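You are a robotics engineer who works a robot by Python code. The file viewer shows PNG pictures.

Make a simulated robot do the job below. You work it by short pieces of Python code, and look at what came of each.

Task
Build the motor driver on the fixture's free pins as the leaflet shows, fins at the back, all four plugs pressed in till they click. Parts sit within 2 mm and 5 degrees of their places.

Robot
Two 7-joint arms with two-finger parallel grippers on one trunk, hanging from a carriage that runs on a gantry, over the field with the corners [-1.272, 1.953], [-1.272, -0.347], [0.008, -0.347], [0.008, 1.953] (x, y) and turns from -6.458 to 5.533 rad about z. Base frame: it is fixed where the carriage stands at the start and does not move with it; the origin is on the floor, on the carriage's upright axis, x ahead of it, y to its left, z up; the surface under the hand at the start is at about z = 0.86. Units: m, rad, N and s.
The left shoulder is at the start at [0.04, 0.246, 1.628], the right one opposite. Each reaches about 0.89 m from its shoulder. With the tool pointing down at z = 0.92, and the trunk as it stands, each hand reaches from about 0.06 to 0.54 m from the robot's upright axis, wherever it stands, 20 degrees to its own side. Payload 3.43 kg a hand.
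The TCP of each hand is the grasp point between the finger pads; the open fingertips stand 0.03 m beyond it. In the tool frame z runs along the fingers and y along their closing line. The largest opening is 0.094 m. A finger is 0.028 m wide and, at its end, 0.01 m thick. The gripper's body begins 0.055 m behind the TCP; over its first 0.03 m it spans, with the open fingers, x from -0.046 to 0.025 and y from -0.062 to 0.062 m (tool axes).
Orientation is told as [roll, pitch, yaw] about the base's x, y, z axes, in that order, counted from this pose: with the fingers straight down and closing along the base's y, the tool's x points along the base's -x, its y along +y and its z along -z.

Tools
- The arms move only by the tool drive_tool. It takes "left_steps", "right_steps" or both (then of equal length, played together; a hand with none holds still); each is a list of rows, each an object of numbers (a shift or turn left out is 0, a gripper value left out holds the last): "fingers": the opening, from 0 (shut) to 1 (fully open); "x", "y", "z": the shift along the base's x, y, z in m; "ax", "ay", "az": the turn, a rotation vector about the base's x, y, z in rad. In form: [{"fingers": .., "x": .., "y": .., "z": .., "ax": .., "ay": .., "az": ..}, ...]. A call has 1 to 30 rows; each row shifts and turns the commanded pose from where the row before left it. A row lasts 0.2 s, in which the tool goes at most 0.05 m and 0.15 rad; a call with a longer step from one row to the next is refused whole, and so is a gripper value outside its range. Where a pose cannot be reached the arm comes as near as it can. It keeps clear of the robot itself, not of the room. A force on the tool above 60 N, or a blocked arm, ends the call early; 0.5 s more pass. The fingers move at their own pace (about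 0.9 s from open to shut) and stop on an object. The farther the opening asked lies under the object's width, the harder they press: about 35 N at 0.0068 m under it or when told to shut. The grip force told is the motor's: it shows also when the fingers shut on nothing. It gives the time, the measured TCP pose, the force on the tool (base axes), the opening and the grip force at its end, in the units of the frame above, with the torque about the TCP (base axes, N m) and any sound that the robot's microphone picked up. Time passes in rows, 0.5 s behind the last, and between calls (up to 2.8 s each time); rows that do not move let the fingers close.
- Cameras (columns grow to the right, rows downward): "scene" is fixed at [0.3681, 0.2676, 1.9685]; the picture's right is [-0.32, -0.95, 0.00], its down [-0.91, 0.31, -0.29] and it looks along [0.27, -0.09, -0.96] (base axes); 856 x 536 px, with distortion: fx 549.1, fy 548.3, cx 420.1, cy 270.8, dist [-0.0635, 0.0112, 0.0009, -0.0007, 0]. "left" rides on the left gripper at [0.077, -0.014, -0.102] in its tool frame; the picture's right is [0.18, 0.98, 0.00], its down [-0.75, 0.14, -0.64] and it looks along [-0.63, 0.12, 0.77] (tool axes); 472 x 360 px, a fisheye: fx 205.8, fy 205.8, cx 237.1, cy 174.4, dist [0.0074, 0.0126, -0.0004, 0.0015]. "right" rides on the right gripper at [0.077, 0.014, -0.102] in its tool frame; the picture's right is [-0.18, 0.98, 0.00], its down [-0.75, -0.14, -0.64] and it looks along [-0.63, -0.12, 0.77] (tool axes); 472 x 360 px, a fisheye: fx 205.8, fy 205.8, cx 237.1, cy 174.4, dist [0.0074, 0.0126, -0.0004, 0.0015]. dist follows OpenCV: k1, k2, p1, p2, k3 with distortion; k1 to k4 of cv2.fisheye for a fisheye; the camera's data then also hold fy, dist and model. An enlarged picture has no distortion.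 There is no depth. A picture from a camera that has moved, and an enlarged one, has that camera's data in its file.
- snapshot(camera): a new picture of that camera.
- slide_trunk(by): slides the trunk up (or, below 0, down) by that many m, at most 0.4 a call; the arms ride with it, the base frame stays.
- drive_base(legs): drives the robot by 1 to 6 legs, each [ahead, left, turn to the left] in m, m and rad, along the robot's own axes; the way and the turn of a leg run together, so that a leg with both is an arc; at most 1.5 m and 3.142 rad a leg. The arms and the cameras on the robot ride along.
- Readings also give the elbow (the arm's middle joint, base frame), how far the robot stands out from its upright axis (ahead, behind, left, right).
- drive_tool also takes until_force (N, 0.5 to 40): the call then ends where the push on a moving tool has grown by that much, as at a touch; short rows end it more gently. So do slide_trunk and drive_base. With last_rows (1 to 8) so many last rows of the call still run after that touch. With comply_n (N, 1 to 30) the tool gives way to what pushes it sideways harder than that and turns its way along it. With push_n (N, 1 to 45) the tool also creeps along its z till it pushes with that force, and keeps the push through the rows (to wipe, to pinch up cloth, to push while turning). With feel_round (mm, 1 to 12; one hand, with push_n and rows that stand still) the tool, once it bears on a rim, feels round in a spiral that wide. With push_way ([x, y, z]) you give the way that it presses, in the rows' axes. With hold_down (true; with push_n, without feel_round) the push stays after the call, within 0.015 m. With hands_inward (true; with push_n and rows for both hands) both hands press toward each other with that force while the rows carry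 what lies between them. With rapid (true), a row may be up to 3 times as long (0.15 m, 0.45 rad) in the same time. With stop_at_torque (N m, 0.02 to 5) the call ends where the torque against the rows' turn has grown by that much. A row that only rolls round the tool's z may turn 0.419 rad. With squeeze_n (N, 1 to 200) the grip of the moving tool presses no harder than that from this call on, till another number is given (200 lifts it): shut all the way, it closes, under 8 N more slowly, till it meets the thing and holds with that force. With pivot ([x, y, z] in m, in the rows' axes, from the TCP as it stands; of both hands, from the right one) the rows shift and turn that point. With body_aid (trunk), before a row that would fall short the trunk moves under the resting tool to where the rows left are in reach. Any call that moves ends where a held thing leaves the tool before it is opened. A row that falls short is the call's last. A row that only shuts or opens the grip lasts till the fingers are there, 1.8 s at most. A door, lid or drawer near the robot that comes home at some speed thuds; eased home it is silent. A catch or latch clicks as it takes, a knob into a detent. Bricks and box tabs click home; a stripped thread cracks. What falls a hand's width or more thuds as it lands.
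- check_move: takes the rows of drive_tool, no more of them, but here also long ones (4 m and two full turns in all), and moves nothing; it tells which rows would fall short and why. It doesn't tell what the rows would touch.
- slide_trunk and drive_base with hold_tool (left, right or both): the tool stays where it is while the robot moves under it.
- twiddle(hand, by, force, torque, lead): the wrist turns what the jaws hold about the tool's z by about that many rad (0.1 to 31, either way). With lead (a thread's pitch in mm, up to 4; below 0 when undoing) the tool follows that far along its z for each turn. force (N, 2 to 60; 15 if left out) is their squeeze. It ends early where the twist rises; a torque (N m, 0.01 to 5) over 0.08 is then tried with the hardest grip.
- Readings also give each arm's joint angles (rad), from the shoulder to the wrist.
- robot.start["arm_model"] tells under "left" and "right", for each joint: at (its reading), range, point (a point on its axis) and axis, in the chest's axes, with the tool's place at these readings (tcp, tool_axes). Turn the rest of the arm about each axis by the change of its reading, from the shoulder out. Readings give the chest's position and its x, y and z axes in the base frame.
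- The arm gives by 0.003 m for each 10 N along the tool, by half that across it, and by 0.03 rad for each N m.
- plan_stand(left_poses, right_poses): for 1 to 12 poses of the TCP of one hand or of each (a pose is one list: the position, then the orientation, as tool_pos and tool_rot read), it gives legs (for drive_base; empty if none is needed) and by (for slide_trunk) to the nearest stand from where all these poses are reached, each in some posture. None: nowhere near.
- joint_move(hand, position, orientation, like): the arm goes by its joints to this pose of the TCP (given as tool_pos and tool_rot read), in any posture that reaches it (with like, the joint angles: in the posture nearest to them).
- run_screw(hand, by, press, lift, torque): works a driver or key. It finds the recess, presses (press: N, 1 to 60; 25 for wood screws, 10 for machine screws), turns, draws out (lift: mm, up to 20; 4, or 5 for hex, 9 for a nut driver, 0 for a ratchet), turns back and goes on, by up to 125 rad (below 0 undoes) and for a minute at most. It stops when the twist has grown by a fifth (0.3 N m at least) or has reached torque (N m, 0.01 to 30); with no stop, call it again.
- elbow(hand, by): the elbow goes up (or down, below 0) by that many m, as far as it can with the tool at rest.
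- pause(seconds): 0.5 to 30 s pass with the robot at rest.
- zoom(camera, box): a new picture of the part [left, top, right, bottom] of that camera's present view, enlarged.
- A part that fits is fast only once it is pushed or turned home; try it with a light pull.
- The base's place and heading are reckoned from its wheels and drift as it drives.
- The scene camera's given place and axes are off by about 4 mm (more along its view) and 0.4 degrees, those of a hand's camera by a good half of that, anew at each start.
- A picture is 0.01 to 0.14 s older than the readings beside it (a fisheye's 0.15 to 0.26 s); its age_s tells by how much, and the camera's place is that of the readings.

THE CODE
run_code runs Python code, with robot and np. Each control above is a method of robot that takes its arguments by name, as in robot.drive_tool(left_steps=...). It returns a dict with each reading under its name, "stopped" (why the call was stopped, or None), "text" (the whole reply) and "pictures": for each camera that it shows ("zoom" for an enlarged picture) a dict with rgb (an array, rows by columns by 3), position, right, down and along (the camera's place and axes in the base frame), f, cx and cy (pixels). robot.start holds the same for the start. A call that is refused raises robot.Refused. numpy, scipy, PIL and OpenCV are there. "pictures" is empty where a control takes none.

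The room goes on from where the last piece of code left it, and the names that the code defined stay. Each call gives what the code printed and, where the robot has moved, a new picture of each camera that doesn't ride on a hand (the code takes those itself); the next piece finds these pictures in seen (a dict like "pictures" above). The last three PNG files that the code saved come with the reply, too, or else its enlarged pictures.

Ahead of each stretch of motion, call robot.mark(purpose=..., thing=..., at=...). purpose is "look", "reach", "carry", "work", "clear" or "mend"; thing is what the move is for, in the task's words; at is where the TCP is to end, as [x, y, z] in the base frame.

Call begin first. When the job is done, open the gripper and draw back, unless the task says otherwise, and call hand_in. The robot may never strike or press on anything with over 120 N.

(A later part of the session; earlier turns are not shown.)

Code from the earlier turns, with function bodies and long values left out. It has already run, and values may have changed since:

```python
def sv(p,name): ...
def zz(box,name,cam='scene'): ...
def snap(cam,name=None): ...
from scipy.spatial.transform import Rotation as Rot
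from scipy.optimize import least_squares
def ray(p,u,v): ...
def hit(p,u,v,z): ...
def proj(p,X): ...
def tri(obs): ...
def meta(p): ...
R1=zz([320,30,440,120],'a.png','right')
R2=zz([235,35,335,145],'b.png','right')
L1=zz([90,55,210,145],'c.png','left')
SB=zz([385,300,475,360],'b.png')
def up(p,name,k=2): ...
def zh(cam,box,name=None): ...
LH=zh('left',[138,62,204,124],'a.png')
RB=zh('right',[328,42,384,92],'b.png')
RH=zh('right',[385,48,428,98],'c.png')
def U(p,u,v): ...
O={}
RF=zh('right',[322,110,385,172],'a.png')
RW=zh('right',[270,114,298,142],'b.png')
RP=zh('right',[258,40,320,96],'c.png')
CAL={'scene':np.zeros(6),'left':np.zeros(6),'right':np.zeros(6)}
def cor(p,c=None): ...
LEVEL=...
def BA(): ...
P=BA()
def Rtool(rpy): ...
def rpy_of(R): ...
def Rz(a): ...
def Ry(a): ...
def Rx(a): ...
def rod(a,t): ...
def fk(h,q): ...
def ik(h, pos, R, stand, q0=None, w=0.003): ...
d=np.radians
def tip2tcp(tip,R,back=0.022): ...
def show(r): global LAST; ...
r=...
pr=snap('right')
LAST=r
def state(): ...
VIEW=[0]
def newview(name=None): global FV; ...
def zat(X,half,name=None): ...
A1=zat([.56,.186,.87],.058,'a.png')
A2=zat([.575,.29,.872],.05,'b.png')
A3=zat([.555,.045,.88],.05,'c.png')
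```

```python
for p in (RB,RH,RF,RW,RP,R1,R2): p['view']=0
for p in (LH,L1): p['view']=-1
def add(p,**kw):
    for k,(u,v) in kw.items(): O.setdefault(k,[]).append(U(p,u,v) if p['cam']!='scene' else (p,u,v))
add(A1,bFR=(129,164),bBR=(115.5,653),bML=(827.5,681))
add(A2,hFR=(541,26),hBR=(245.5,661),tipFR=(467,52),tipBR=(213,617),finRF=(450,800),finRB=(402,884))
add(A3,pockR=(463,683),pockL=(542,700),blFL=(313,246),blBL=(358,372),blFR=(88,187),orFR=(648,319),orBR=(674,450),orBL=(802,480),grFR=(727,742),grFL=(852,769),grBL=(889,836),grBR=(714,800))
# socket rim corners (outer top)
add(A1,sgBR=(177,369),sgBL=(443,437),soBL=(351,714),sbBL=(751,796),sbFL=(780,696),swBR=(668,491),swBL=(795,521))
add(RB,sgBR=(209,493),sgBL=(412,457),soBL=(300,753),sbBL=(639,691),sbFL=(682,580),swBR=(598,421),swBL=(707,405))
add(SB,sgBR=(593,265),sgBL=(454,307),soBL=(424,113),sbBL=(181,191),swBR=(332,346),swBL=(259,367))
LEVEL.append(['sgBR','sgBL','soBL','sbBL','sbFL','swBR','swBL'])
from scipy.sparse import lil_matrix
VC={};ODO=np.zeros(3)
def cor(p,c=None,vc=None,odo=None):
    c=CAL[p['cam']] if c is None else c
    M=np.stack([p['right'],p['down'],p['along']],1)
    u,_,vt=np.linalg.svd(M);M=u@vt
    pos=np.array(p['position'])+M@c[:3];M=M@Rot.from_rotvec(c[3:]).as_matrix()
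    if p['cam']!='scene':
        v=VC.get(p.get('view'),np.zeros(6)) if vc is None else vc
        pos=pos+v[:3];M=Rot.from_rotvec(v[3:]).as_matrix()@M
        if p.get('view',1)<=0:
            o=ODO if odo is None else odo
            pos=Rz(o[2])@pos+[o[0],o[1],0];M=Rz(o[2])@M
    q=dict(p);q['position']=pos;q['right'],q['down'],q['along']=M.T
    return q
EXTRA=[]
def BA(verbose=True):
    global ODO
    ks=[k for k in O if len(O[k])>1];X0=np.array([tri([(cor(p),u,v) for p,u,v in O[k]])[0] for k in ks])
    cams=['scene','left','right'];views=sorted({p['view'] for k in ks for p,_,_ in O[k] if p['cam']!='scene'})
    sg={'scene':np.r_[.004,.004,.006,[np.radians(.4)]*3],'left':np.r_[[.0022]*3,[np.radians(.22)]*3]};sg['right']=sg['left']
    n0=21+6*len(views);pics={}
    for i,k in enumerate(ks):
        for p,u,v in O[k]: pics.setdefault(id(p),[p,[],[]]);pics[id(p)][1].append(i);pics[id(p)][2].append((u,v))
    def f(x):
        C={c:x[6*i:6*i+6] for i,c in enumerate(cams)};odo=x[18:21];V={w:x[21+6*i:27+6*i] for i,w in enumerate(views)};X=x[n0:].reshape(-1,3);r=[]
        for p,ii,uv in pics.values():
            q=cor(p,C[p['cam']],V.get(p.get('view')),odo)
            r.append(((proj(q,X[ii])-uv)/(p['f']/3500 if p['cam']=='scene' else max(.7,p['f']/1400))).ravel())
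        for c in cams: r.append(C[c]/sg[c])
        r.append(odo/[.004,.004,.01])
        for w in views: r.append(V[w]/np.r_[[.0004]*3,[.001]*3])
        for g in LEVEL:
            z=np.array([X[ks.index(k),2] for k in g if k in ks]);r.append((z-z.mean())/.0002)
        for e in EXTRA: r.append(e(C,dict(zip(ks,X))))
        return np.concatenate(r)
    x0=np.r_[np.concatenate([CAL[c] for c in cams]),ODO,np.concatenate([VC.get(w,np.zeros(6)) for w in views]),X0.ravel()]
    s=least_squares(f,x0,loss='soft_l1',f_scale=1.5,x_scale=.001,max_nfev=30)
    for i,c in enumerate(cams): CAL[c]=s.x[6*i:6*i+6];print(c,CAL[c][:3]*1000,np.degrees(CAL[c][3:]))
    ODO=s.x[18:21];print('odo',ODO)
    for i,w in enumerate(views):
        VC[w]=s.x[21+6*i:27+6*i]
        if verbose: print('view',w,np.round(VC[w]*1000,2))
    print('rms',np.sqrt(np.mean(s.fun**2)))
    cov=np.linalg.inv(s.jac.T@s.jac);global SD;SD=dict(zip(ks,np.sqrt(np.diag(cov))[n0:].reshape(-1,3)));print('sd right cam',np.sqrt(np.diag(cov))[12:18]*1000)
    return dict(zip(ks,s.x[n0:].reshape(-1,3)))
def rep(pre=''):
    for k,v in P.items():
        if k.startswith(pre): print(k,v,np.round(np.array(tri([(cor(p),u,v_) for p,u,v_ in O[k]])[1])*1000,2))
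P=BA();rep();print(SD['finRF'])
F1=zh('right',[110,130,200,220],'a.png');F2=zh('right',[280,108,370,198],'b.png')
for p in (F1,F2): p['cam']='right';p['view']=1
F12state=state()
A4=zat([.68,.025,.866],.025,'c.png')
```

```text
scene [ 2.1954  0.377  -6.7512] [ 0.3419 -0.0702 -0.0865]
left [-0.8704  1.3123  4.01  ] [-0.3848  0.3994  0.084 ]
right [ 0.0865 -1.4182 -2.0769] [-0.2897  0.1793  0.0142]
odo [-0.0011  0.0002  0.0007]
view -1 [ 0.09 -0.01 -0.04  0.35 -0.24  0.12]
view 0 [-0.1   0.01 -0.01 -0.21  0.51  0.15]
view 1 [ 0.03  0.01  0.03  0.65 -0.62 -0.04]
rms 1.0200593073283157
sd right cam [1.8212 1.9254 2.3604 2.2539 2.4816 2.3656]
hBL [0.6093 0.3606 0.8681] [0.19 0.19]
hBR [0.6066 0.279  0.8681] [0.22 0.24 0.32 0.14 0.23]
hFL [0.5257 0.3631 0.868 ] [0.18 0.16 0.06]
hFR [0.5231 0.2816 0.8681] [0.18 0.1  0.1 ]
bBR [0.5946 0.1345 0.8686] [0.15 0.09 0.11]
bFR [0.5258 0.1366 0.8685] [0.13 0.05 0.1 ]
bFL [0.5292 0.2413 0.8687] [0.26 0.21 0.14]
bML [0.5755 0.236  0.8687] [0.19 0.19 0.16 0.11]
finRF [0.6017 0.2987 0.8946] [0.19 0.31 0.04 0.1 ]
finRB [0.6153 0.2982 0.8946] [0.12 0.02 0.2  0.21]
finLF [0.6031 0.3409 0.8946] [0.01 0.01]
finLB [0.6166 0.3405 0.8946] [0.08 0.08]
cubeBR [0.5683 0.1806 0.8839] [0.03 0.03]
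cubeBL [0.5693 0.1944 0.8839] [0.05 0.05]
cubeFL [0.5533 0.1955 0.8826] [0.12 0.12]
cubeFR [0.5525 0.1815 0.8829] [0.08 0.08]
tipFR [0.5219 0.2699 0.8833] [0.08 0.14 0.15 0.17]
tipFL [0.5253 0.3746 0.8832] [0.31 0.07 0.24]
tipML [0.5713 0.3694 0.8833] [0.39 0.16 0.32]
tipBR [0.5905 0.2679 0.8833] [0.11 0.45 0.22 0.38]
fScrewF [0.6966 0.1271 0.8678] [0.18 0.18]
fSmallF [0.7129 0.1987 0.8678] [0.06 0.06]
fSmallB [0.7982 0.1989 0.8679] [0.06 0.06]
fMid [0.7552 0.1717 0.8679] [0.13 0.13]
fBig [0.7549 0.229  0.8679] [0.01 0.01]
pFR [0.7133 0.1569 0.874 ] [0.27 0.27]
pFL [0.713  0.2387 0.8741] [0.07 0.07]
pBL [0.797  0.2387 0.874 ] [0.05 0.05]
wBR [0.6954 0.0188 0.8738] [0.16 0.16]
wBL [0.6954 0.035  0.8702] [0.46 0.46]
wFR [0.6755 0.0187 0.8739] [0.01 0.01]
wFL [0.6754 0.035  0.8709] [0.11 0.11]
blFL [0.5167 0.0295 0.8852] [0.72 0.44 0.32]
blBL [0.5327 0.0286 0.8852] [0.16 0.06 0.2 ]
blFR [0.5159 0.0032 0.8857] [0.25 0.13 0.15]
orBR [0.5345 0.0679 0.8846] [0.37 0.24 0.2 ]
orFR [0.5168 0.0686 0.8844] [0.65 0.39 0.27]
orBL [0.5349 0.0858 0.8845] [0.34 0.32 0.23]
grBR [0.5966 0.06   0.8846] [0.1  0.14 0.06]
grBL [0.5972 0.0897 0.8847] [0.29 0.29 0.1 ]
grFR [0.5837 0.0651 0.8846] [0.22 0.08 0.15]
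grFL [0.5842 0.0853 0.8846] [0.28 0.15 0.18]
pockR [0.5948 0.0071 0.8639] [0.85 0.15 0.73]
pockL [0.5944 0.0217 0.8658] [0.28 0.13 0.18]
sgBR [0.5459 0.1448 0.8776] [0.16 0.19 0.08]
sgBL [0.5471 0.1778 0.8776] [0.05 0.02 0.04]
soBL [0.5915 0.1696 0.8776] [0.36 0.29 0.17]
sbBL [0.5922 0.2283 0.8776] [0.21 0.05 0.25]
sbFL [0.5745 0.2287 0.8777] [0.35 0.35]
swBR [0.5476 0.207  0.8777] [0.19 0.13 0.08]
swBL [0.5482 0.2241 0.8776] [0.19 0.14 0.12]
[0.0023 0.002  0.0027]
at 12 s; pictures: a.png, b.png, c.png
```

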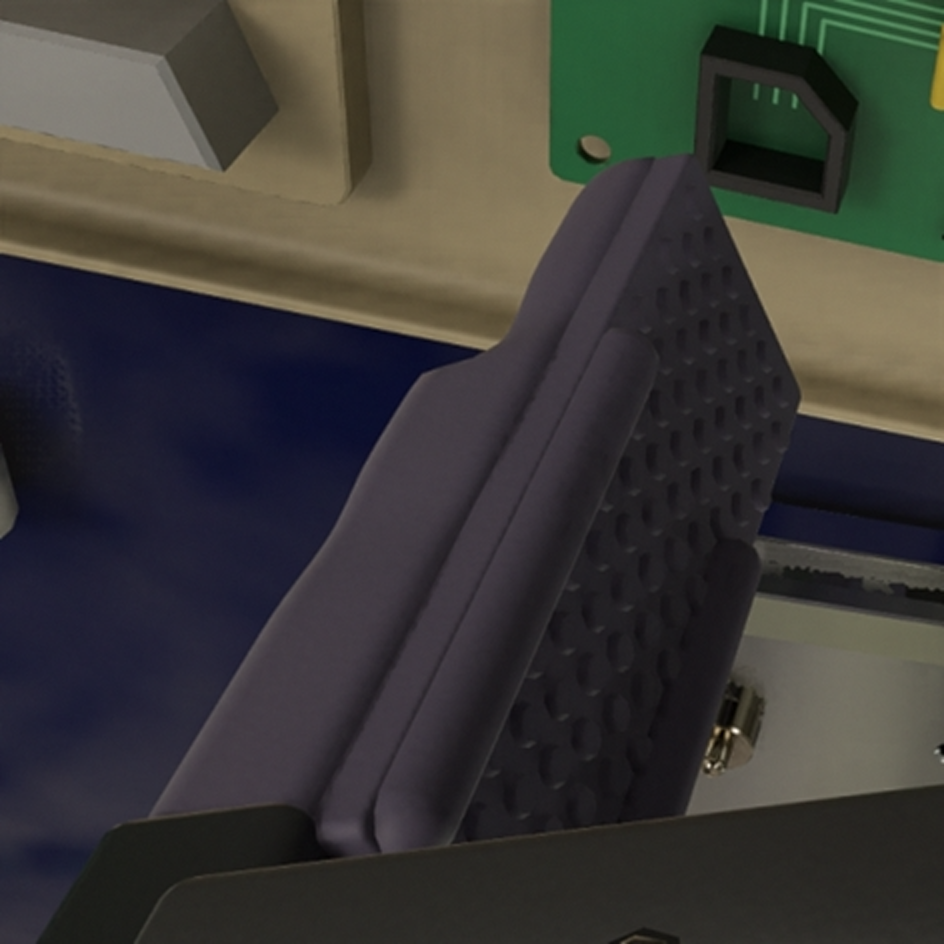

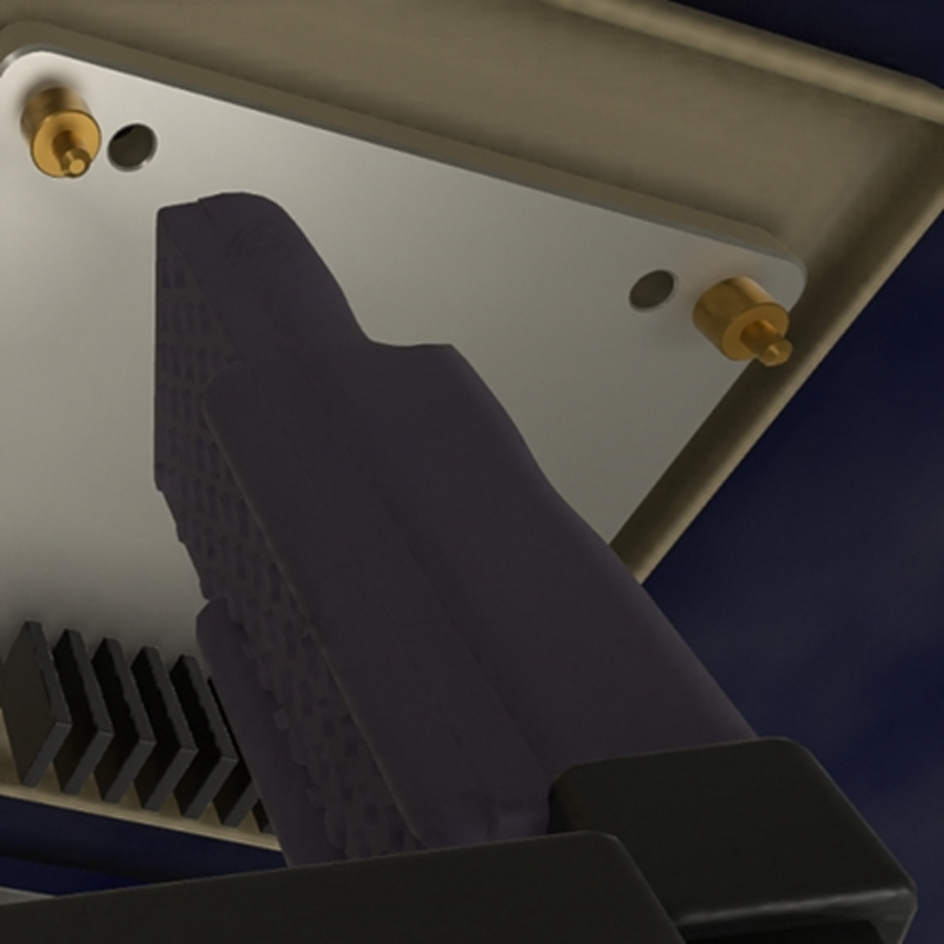

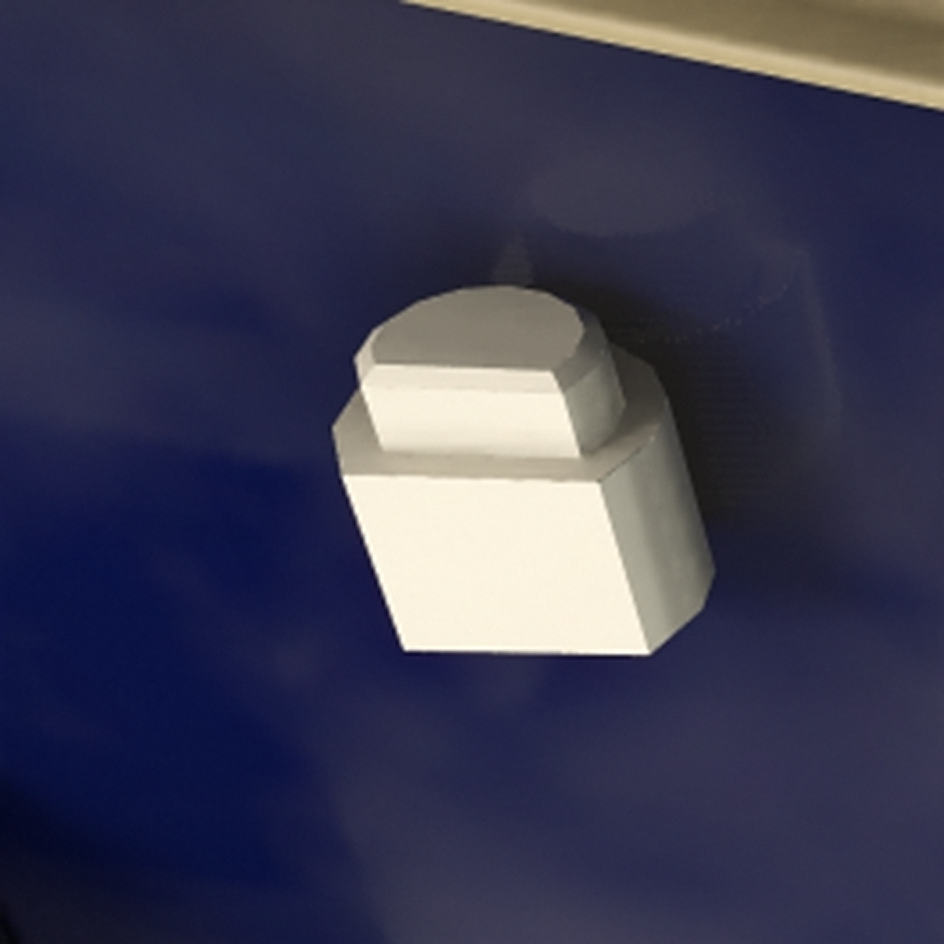

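```python
add(A4,wBR=(405,651),wBL=(650,655),wFR=(344,475),wFL=(600,481))
add(F2,hFL=(651,290),tipFL=(779,353))
def totool(p,st):
    q=cor(p,vc=np.zeros(6));t,R=st
    q['position']=R.T@(q['position']-t)
    for k in ('right','down','along'): q[k]=R.T@q[k]
    return q
def hitax(p,u,v,ax,val):
    o,dd=ray(p,u,v);return o+dd*(val-o[ax])/dd[ax]
for c in (np.zeros(6),CAL['right'].copy()):
    sav=CAL['right'];CAL['right']=c
    q1=totool(F1,F12state);q2=totool(F2,F12state);CAL['right']=sav
    print(q1['position'],q1['right'],q1['down'],q1['along'])
    for q,uv,y in ((q1,(696,154),-.047),(q1,(801,397),-.047),(q2,(158,209),.047),(q2,(155,482),.047),(q1,(612,328),-.047),(q1,(722,541),-.047)):
        print(hitax(*U(q,*uv),1,y),hitax(*U(q,*uv),2,.03))
```

```text
[ 0.0756  0.0135 -0.1013] [-0.1836  0.983  -0.0019] [-0.7533 -0.1419 -0.6422] [-0.6315 -0.1164  0.7666]
[ 0.0108 -0.047   0.0289] [ 0.0102 -0.0475  0.03  ]
[-0.0149 -0.047   0.0282] [-0.0162 -0.0479  0.03  ]
[0.0055 0.047  0.0397] [0.0103 0.0447 0.03  ]
[-0.0238  0.047   0.0397] [-0.017   0.0447  0.03  ]
[ 0.0107 -0.047   0.0039] [-0.0054 -0.062   0.03  ]
[-0.0106 -0.047   0.0037] [-0.0322 -0.0621  0.03  ]
[ 0.078  0.014 -0.102] [-0.1818  0.9833 -0.0045] [-0.7501 -0.1416 -0.646 ] [-0.6359 -0.114   0.7633]
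[ 0.0114 -0.047   0.0298] [ 0.0113 -0.0471  0.03  ]
[-0.0147 -0.047   0.029 ] [-0.0154 -0.0475  0.03  ]
[0.009  0.047  0.0349] [0.0115 0.0458 0.03  ]
[-0.0194  0.047   0.0346] [-0.0162  0.0459  0.03  ]
[ 0.0115 -0.047   0.0043] [-0.0045 -0.0617  0.03  ]
[-0.0102 -0.047   0.0042] [-0.0316 -0.0618  0.03  ]
at 12 s; pictures: none, as the robot has not moved
```

```python
from scipy.interpolate import PchipInterpolator
CT=[]  # camera pose in tool frame samples
def logct():
    t,R=state();M=np.stack([FV['right'],FV['down'],FV['along']],1)
    CT.append((R.T@(FV['position']-t),Rot.from_matrix(R.T@M)))
logct()
def mkrows(wps,R1=None,fing=None,vmax=.035,wmax=.13,start=None,rspan=(0,1),fspan=(0,.6),nmin=2,corner=.02):
    p0,Ra=state() if start is None else start
    pts=[p0]+[np.array(w,float) for w in wps]
    # rounded polyline
    path=[pts[0]]
    for i in range(1,len(pts)-1):
        a,b,c=pts[i-1:i+2];ra=min(corner,np.linalg.norm(b-a)/2);rc=min(corner,np.linalg.norm(c-b)/2)
        s=b+(a-b)/np.linalg.norm(a-b)*ra;e=b+(c-b)/np.linalg.norm(c-b)*rc
        path+=[(1-t)**2*s+2*t*(1-t)*b+t*t*e for t in np.linspace(0,1,9)]
    path=np.array(path+[pts[-1]]);L=np.r_[0,np.cumsum(np.linalg.norm(np.diff(path,axis=0),axis=1)+1e-12)]
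    rv=np.zeros(3) if R1 is None else Rot.from_matrix(R1@Ra.T).as_rotvec()
    f0=LAST['right_gripper_width']/.094
    for n in range(nmin,31):
        t=np.linspace(0,1,n+1);s=.35*t+.65*(3*t*t-2*t**3)
        X=np.stack([np.interp(s*L[-1],L,path[:,k]) for k in range(3)],1)
        sr=np.clip((t-rspan[0])/(rspan[1]-rspan[0]),0,1);sr=.6*sr+.4*(3*sr*sr-2*sr**3)
        dX=np.diff(X,axis=0);dr=np.diff(sr)[:,None]*rv
        if np.linalg.norm(dX,axis=1).max()<=vmax and np.linalg.norm(dr,axis=1).max()<=wmax: break
    rows=[]
    for i in range(n):
        row=dict(zip(('x','y','z','ax','ay','az'),map(float,np.r_[dX[i],dr[i]])))
        if fing is not None and t[i+1]>fspan[0]: row['fingers']=float(fing)
        rows.append(row)
    return rows
def go(wps,R1=None,fing=None,check=True,opts={},**kw):
    rows=mkrows(wps,R1,fing,**kw)
    if check:
        c=robot.check_move(right_steps=rows)['text'];print('check:',c)
        if 'short' in c and 'no row' not in c.lower() and 'none' not in c.lower(): print('NOT MOVED');return None
    r=robot.drive_tool(right_steps=rows,**opts);show(r);return r
rows=mkrows([[.609,.3196,.94]],Rtool([0,0,d(-1.85)]),.70);print(len(rows));print(robot.check_move(right_steps=rows))
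```

```text
6
{'stopped': None, 'text': 'every row is in reach', 'every row is in reach': '', 'pictures': {}}
at 12 s; pictures: scene
```

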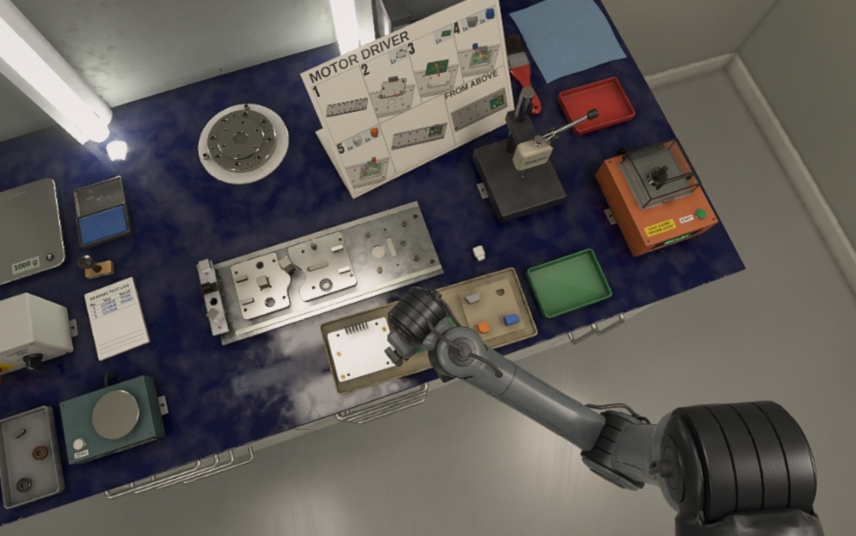

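```python
def go(wps,R1=None,fing=None,check=True,opts={},**kw):
    rows=mkrows(wps,R1,fing,**kw)
    if check:
        c=robot.check_move(right_steps=rows)['text']
        if 'every row is in reach' not in c: print('NOT MOVED',c);return None
    r=robot.drive_tool(right_steps=rows,**opts);show(r);return r
robot.mark(purpose='reach',thing='finned heat sink plate',at=[0.609,0.3196,0.903])
go([[.609,.3196,.94]],Rtool([0,0,d(-1.85)]),.70)
newview('c.png');logct();print(CT[-1][0])
B1=zat([.595,.32,.875],.052,'a.png');B2=zat([.53,.32,.87],.055,'b.png');Bstate=state();Bw=LAST['right_gripper_width']
```

```text
stopped None t 13.4
  right_tool_pos [0.6091, 0.3189, 0.9397]
  right_tool_rot [-0.002, 0.005, -0.033]
  right_ft_force [-0.8, -0.7, -0.4]
  right_wrist_torque [0.02, -0.01, -0.01]
  right_gripper_width 0.0662
  right_grasp_force 0.0
  right_joint angles [0.213, 0.136, 0.503, 1.358, 0.367, -1.616, 0.443]
  chest position [0.0038, 0.0402, 1.4682]
[ 0.0744  0.0125 -0.1031]
at 13 s; pictures: scene, c.png, a.png, b.png
```

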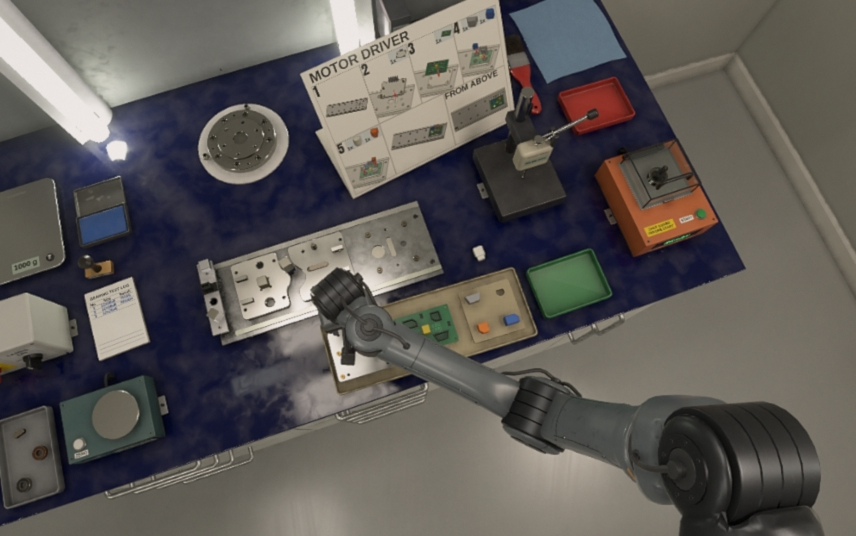

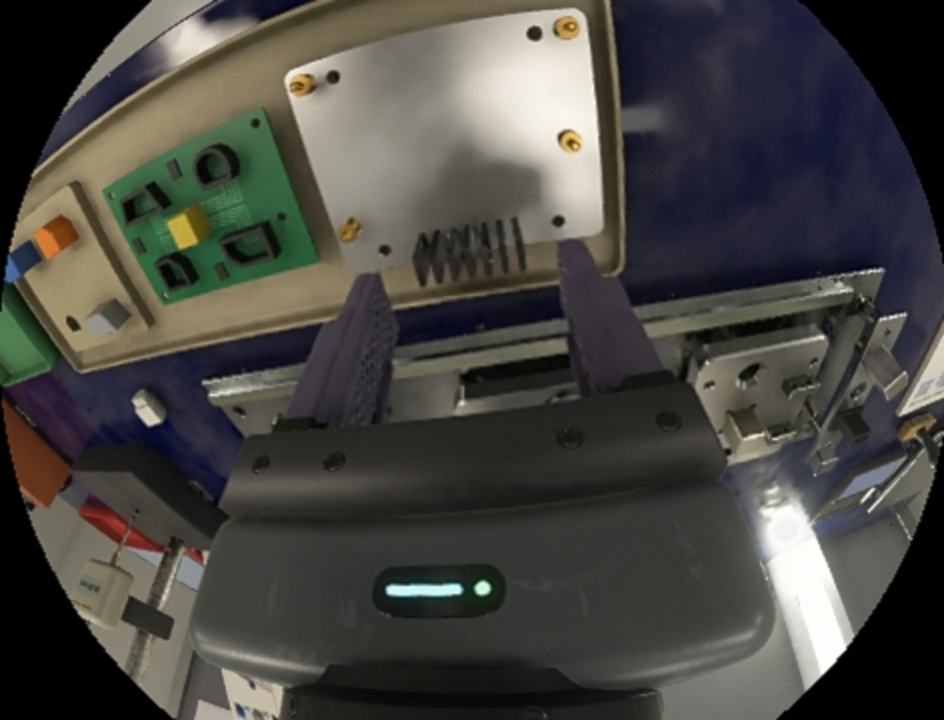

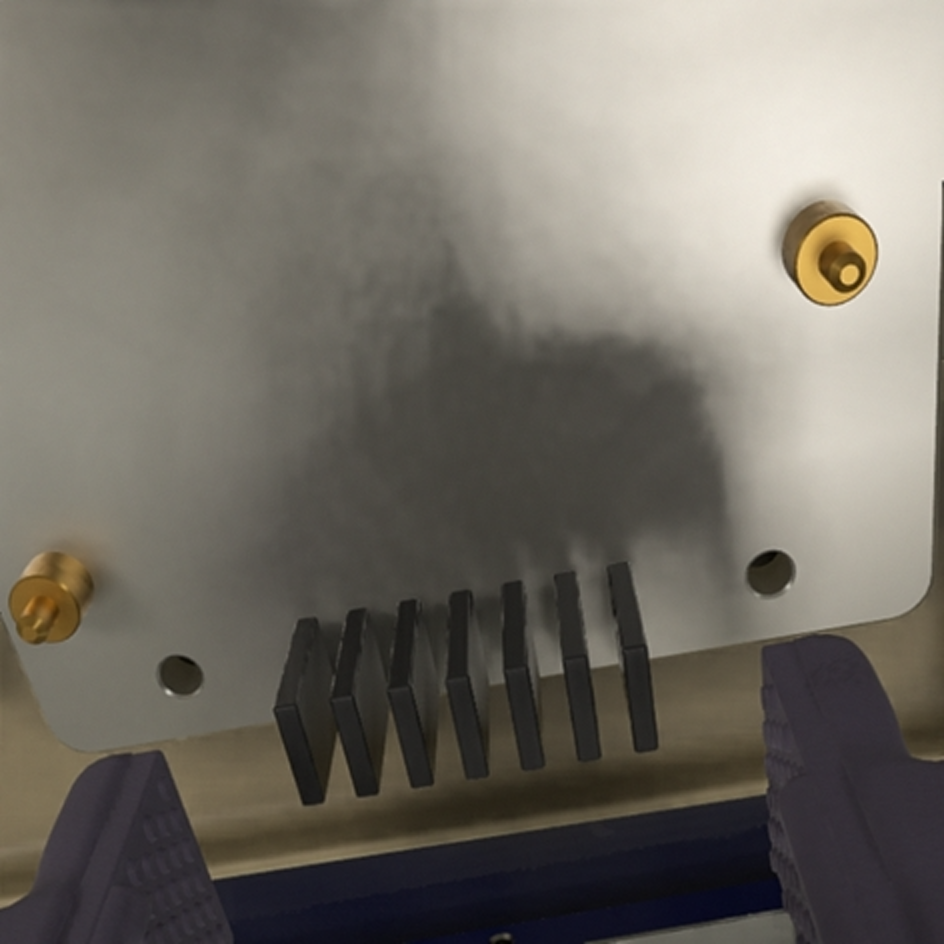

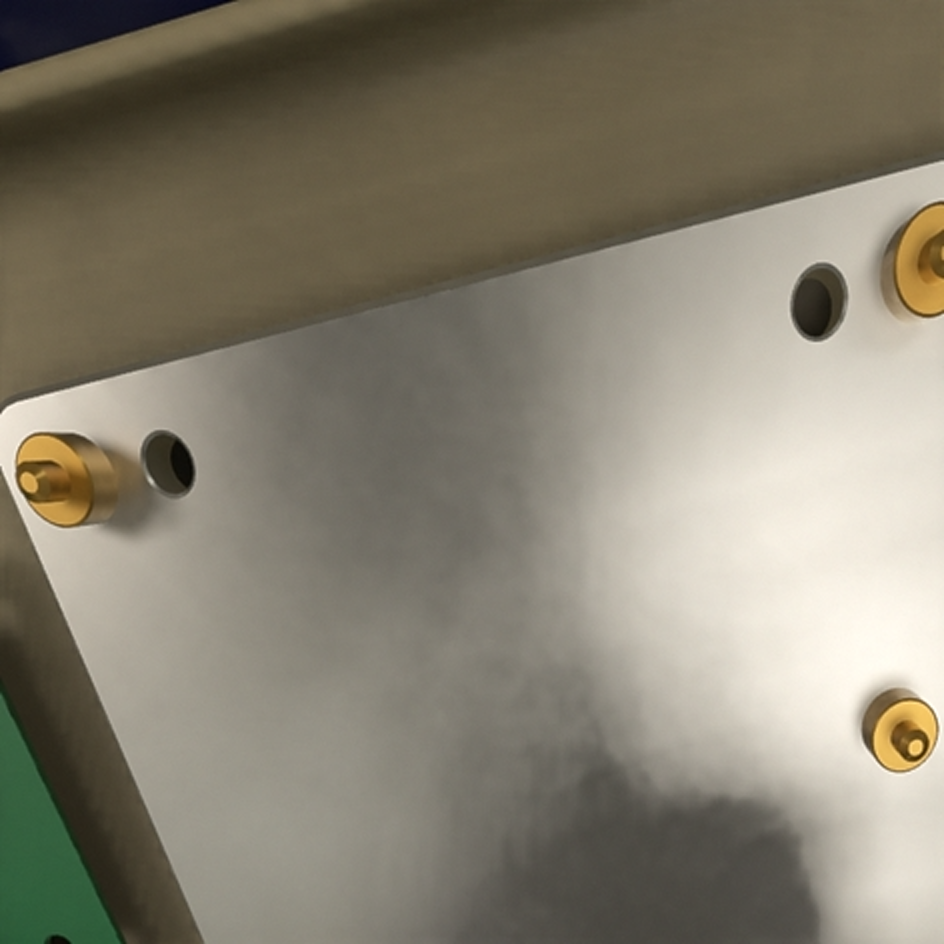

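```python
add(B1,hBR=(180.5,676),hBL=(771,574),tipML=(849.5,275),tipBR=(31,635),finRF=(286,708),finRB=(314,803),finLF=(636,648),finLB=(647,750))
add(B2,hFR=(168,464),hFL=(819,302),tipFR=(29,483))
t0=np.array(robot.start['right_tool_pos']);Rr=Rtool(robot.start['right_tool_rot'])
CT.append((Rr.T@(RB['position']-t0),Rot.from_matrix(Rr.T@np.stack([RB['right'],RB['down'],RB['along']],1))))
def ctmean(): return np.mean([c[0] for c in CT],0),Rot.concatenate([c[1] for c in CT]).mean().as_matrix()
for c in CT: print(c[0],(Rot.from_matrix(ctmean()[1]).inv()*c[1]).as_rotvec()*1000)
def intool(p,c=None,ct=None):
    c=CAL['right'] if c is None else c
    t,M=ctmean() if ct is None else ct
    q=dict(p);q['position']=t+M@c[:3];q['right'],q['down'],q['along']=(M@Rot.from_rotvec(c[3:]).as_matrix()).T;return q
def camtool(p=None,usev=True):
    # tool pose as the camera's data give it
    p=FV if p is None else p
    q=cor(p,c=np.zeros(6),vc=None if usev else np.zeros(6));t,M=ctmean();R=np.stack([q['right'],q['down'],q['along']],1)@M.T
    return q['position']-R@t,R
FO=[(F1,(696,154),[.0135,-.047,.03]),(F1,(801,397),[-.0135,-.047,.03]),(F2,(158,209),[.0135,.047,.03]),(F2,(155,482),[-.0135,.047,.03]),(B1,(162,751),[.0135,-.0331,.03]),(B1,(762,648),[.0135,.0331,.03])]
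CTM=ctmean()
def fing_res(C,X):
    return np.concatenate([(proj(intool(p,C['right'],CTM),Xf)-U(p,*uv)[1:])/(p['f']*.001/.16) for p,uv,Xf in FO])
EXTRA[:]=[fing_res]
O['pockR']=O['pockR'][:2]
P=BA();rep('h');rep('fin');rep('tip');rep('p');print(fing_res(CAL,None));print(camtool()[0],rpy_of(camtool()[1]))
```

```text
[ 0.0756  0.0135 -0.1013] [-0.2466  1.0177  1.3718]
[ 0.0744  0.0125 -0.1031] [-0.7006  0.1099 -2.5931]
[ 0.0756  0.0126 -0.1028] [ 0.9471 -1.1276  1.2212]
scene [ 2.8304  1.3038 -3.9021] [0.2422 0.0088 0.153 ]
left [-1.0016  0.6964  3.1061] [-0.312   0.2654  0.1844]
right [ 1.2061 -3.9188 -4.8894] [-0.2907  0.0603  0.201 ]
odo [-0.0015 -0.0001 -0.0001]
view -1 [ 0.07 -0.02 -0.04  0.36 -0.21  0.01]
view 0 [-0.09  0.02 -0.14 -0.34  0.98  0.2 ]
view 1 [ 0.59 -0.37  0.81  0.47 -2.78 -0.4 ]
view 2 [-0.49  0.41 -0.37  0.49  0.35 -0.07]
rms 0.9697574632615256
sd right cam [0.4819 0.5487 1.1616 2.0827 1.9633 2.2031]
hBL [0.6061 0.3589 0.8709] [0.27 0.17 0.11]
hBR [0.6032 0.2777 0.8709] [0.23 0.21 0.34 0.17 0.34 0.1 ]
hFL [0.5231 0.3617 0.8708] [0.29 0.14 0.09 0.17 0.14]
hFR [0.5202 0.2807 0.8709] [0.2  0.13 0.11 0.02]
finRF [0.5986 0.2975 0.8971] [0.17 0.35 0.03 0.12 0.07]
finRB [0.612  0.2969 0.8971] [0.16 0.07 0.21 0.29 0.05]
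finLF [0.6001 0.3395 0.897 ] [0.14 0.03 0.13]
finLB [0.6135 0.339  0.8971] [0.1  0.06 0.04]
tipFR [0.519  0.2691 0.8859] [0.07 0.14 0.09 0.13 0.06]
tipFL [0.5227 0.3732 0.8858] [0.22 0.22 0.26 0.25]
tipML [0.5687 0.3677 0.886 ] [0.35 0.17 0.36 0.18]
tipBR [0.5873 0.2668 0.886 ] [0.04 0.52 0.33 0.28 0.35]
pFR [0.7088 0.1559 0.8766] [0.27 0.27]
pFL [0.7089 0.2372 0.8766] [0.08 0.08]
pBL [0.7923 0.2368 0.8766] [0.08 0.08]
pockR [0.5891 0.0071 0.8696] [0.11 0.11]
pockL [0.5899 0.022  0.8686] [0.28 0.09 0.25]
[ 0.1699  0.2307  0.5618  0.1043  0.034   0.1663  0.0524 -0.6773  0.4338  0.1989 -0.0273  0.1415]
[0.6095 0.3189 0.94  ] [-0.0032  0.005  -0.031 ]
at 13 s; pictures: none, as the robot has not moved
```

```python
def grasp(wps,R1,fing=0.,opts={},**kw):
    rows=mkrows(wps,R1,None,**kw)
    c=robot.check_move(right_steps=rows)['text']
    if 'every row is in reach' not in c: print('NOT MOVED',c);return None
    r=robot.drive_tool(right_steps=rows+[{'fingers':fing}],**opts);show(r);return r
robot.mark(purpose='reach',thing='finned heat sink plate',at=[0.606,0.3182,0.905])
grasp([[.606,.3182,.905]],Rtool([0,0,d(-2.0)]),vmax=.012)
print(LAST['text'][-200:])
newview('c.png');logct();print(CT[-1][0])
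C1=zat([.595,.32,.875],.055,'a.png');C2=zat([.53,.32,.87],.055,'b.png')
```

```text
stopped None t 15.9
  right_tool_pos [0.6051, 0.3189, 0.9044]
  right_tool_rot [0.003, -0.007, -0.035]
  right_ft_force [0.4, 0.2, 0.2]
  right_wrist_torque [-0.13, 0.09, -0.04]
  right_gripper_width 0.0449
  right_grasp_force 35.5
  right_joint angles [0.223, 0.108, 0.531, 1.265, 0.354, -1.501, 0.436]
  chest position [0.0038, 0.0402, 1.4682]

robot x, y, heading: [0.0, 0.0419, 1.291]
stands out: [0.531, 0.094, 0.52, 0.557]
chest position: [0.0038, 0.0402, 1.4682]
chest axes: [[0.2707, 0.9627, 0.0], [-0.9627, 0.2707, 0.0], [0.0, 0.0, 1.0]]
[ 0.0752  0.0125 -0.1028]
at 16 s; pictures: scene, c.png, a.png, b.png
```

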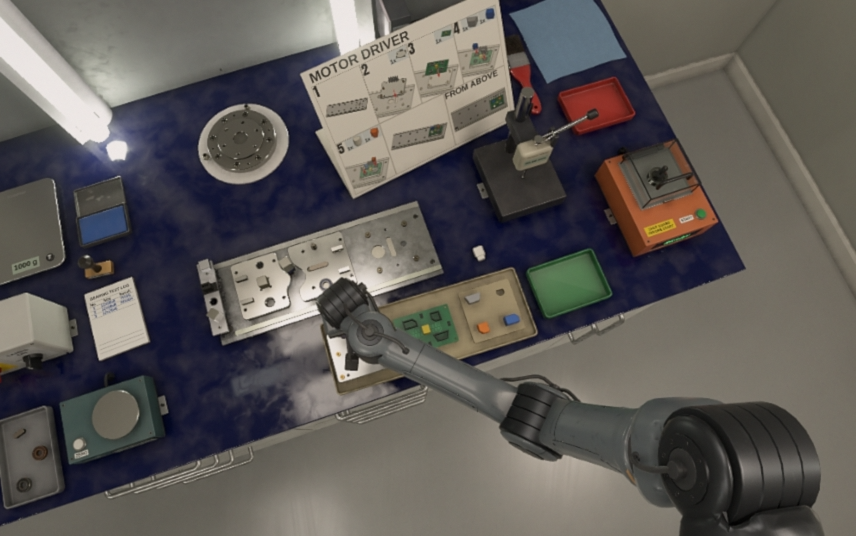

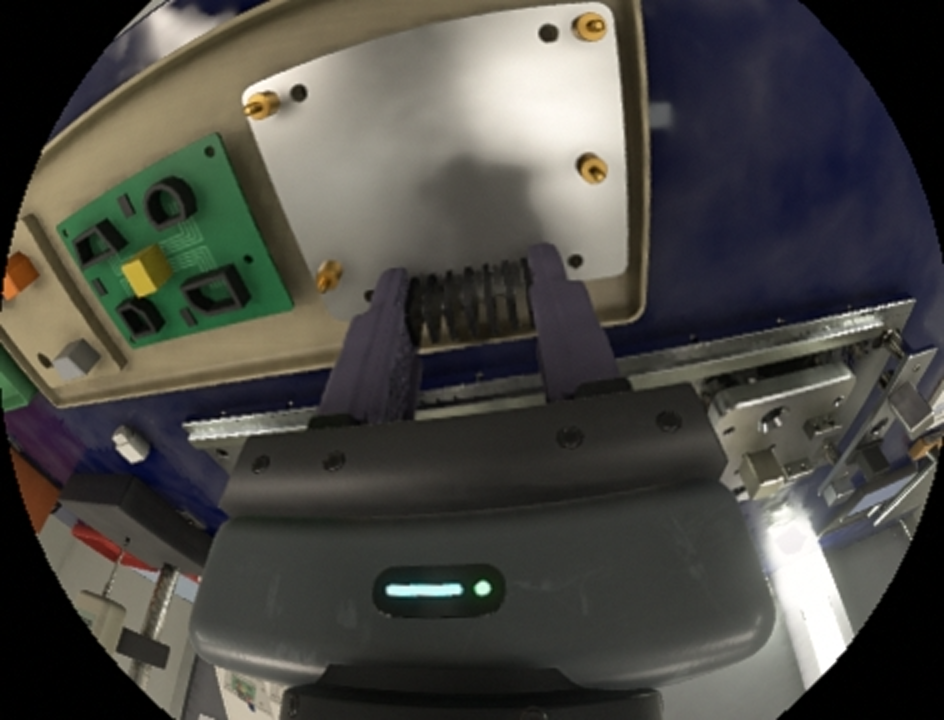

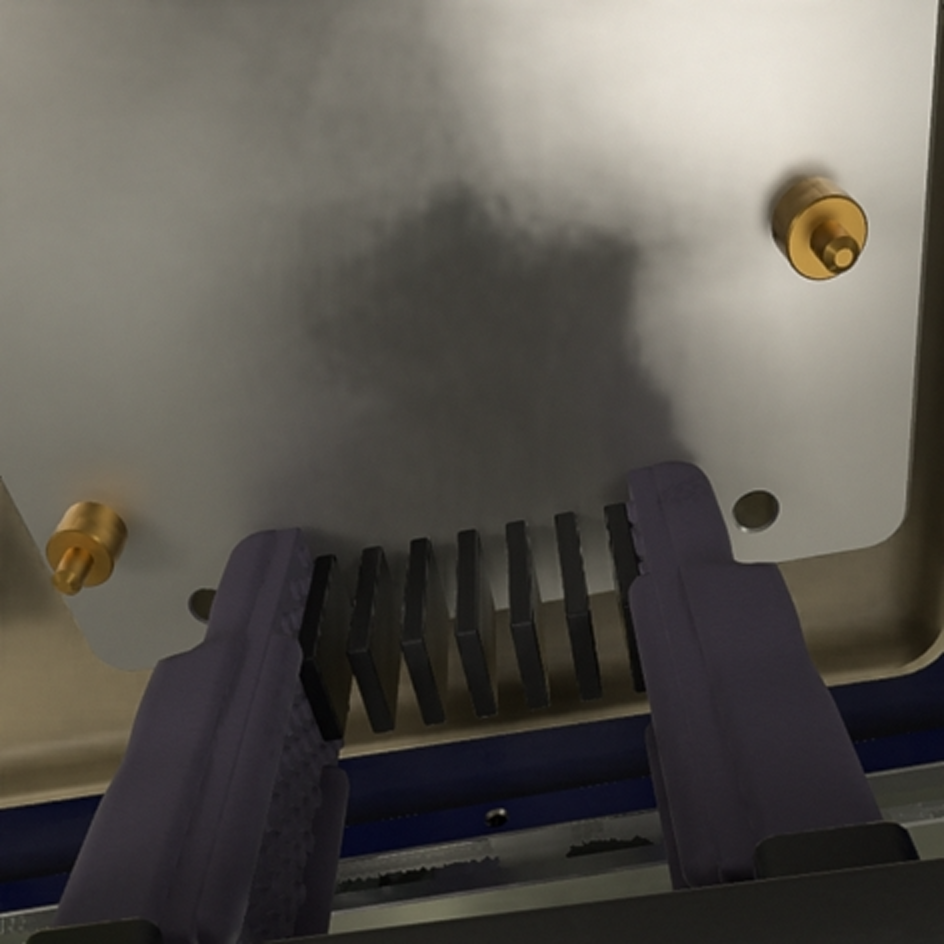

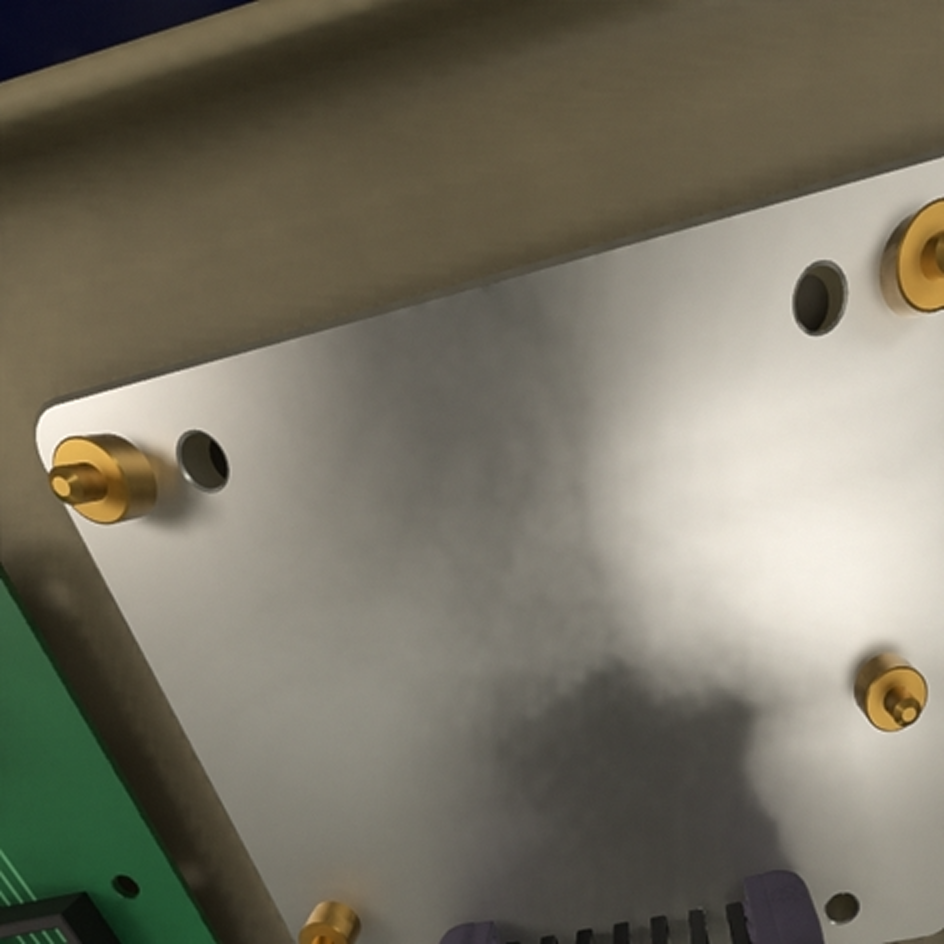

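```python
C3=zat([.555,.21,.875],.05)
robot.mark(purpose='carry',thing='finned heat sink plate',at=[0.794,0.1963,0.92])
go([[.606,.3185,.955],[.685,.272,.965]],Rtool([0,0,d(-0.4)]),vmax=.022,rspan=(.4,1))
newview('c.png');logct();print(CT[-1][0])
D1=zat([.735,.16,.875],.06,'a.png');up(C3,'b.png')
```

```text
stopped None t 18.1
  right_tool_pos [0.6857, 0.2726, 0.964]
  right_tool_rot [0.001, -0.002, -0.005]
  right_ft_force [0.0, 0.6, -3.3]
  right_wrist_torque [-0.03, -0.14, 0.02]
  right_gripper_width 0.0449
  right_grasp_force 34.8
  right_joint angles [0.265, 0.239, 0.663, 1.283, 0.293, -1.637, 0.309]
  chest position [0.0036, 0.0402, 1.4682]
[ 0.0752  0.0147 -0.1028]
at 18 s; pictures: scene, c.png, a.png, b.png
```

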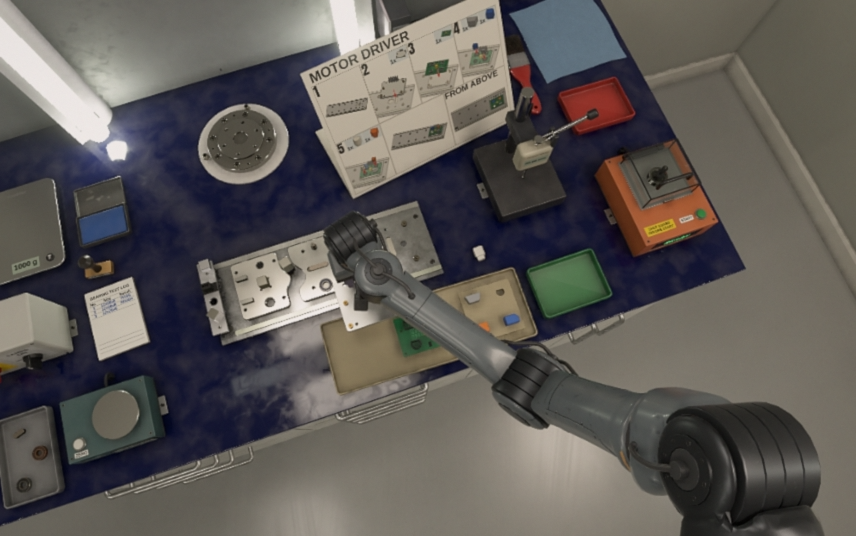

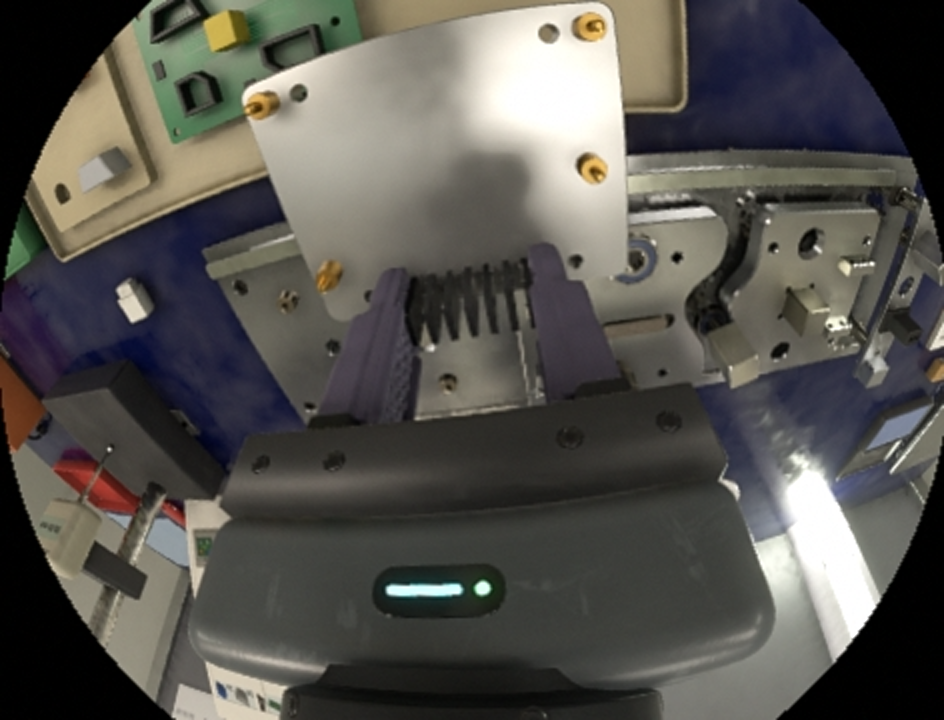

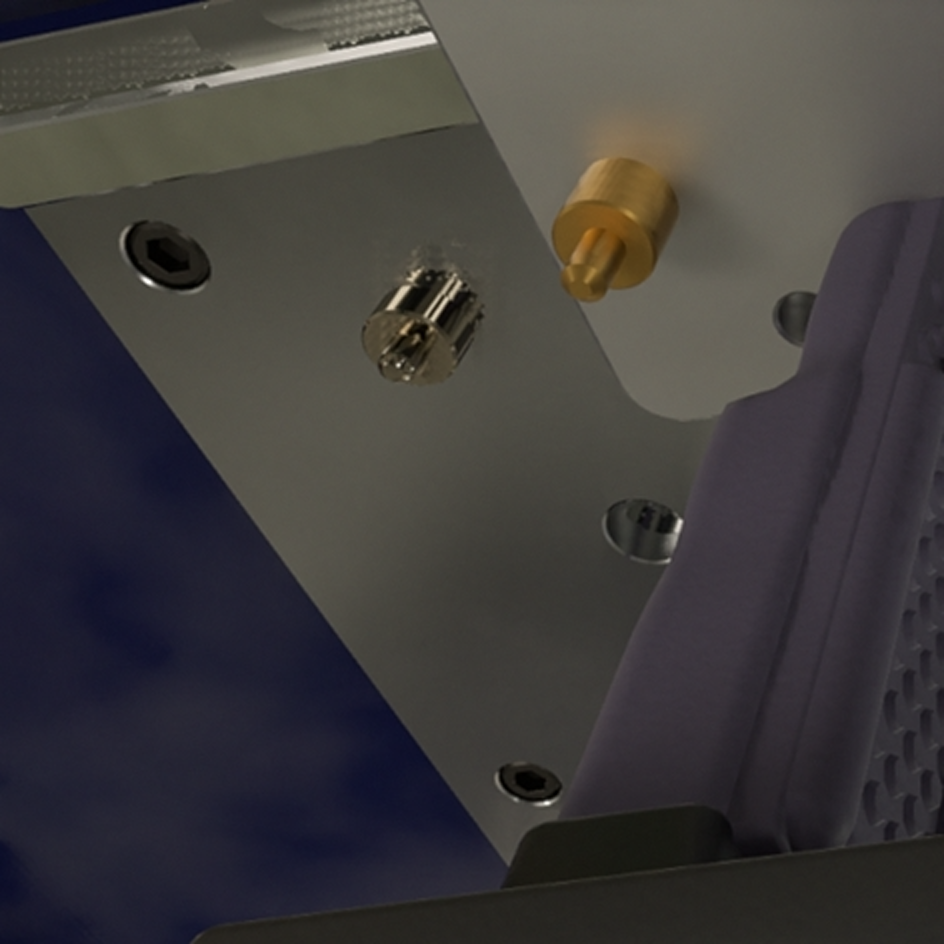

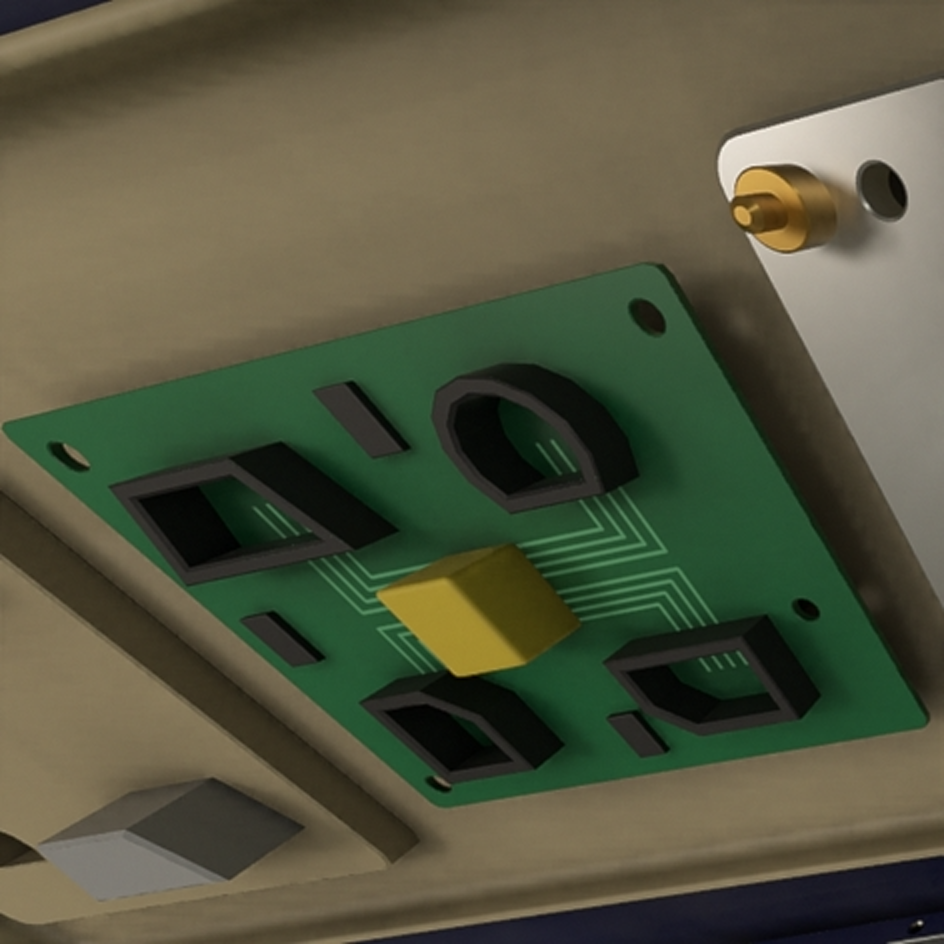

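```python
D2=zat([.792,.237,.877],.025,'a.png');D3=zat([.575,.17,.875],.045,'b.png');D4=zat([.635,.272,.93],.066,'c.png')
```

```text
at 18 s; pictures: a.png, b.png, c.png
```

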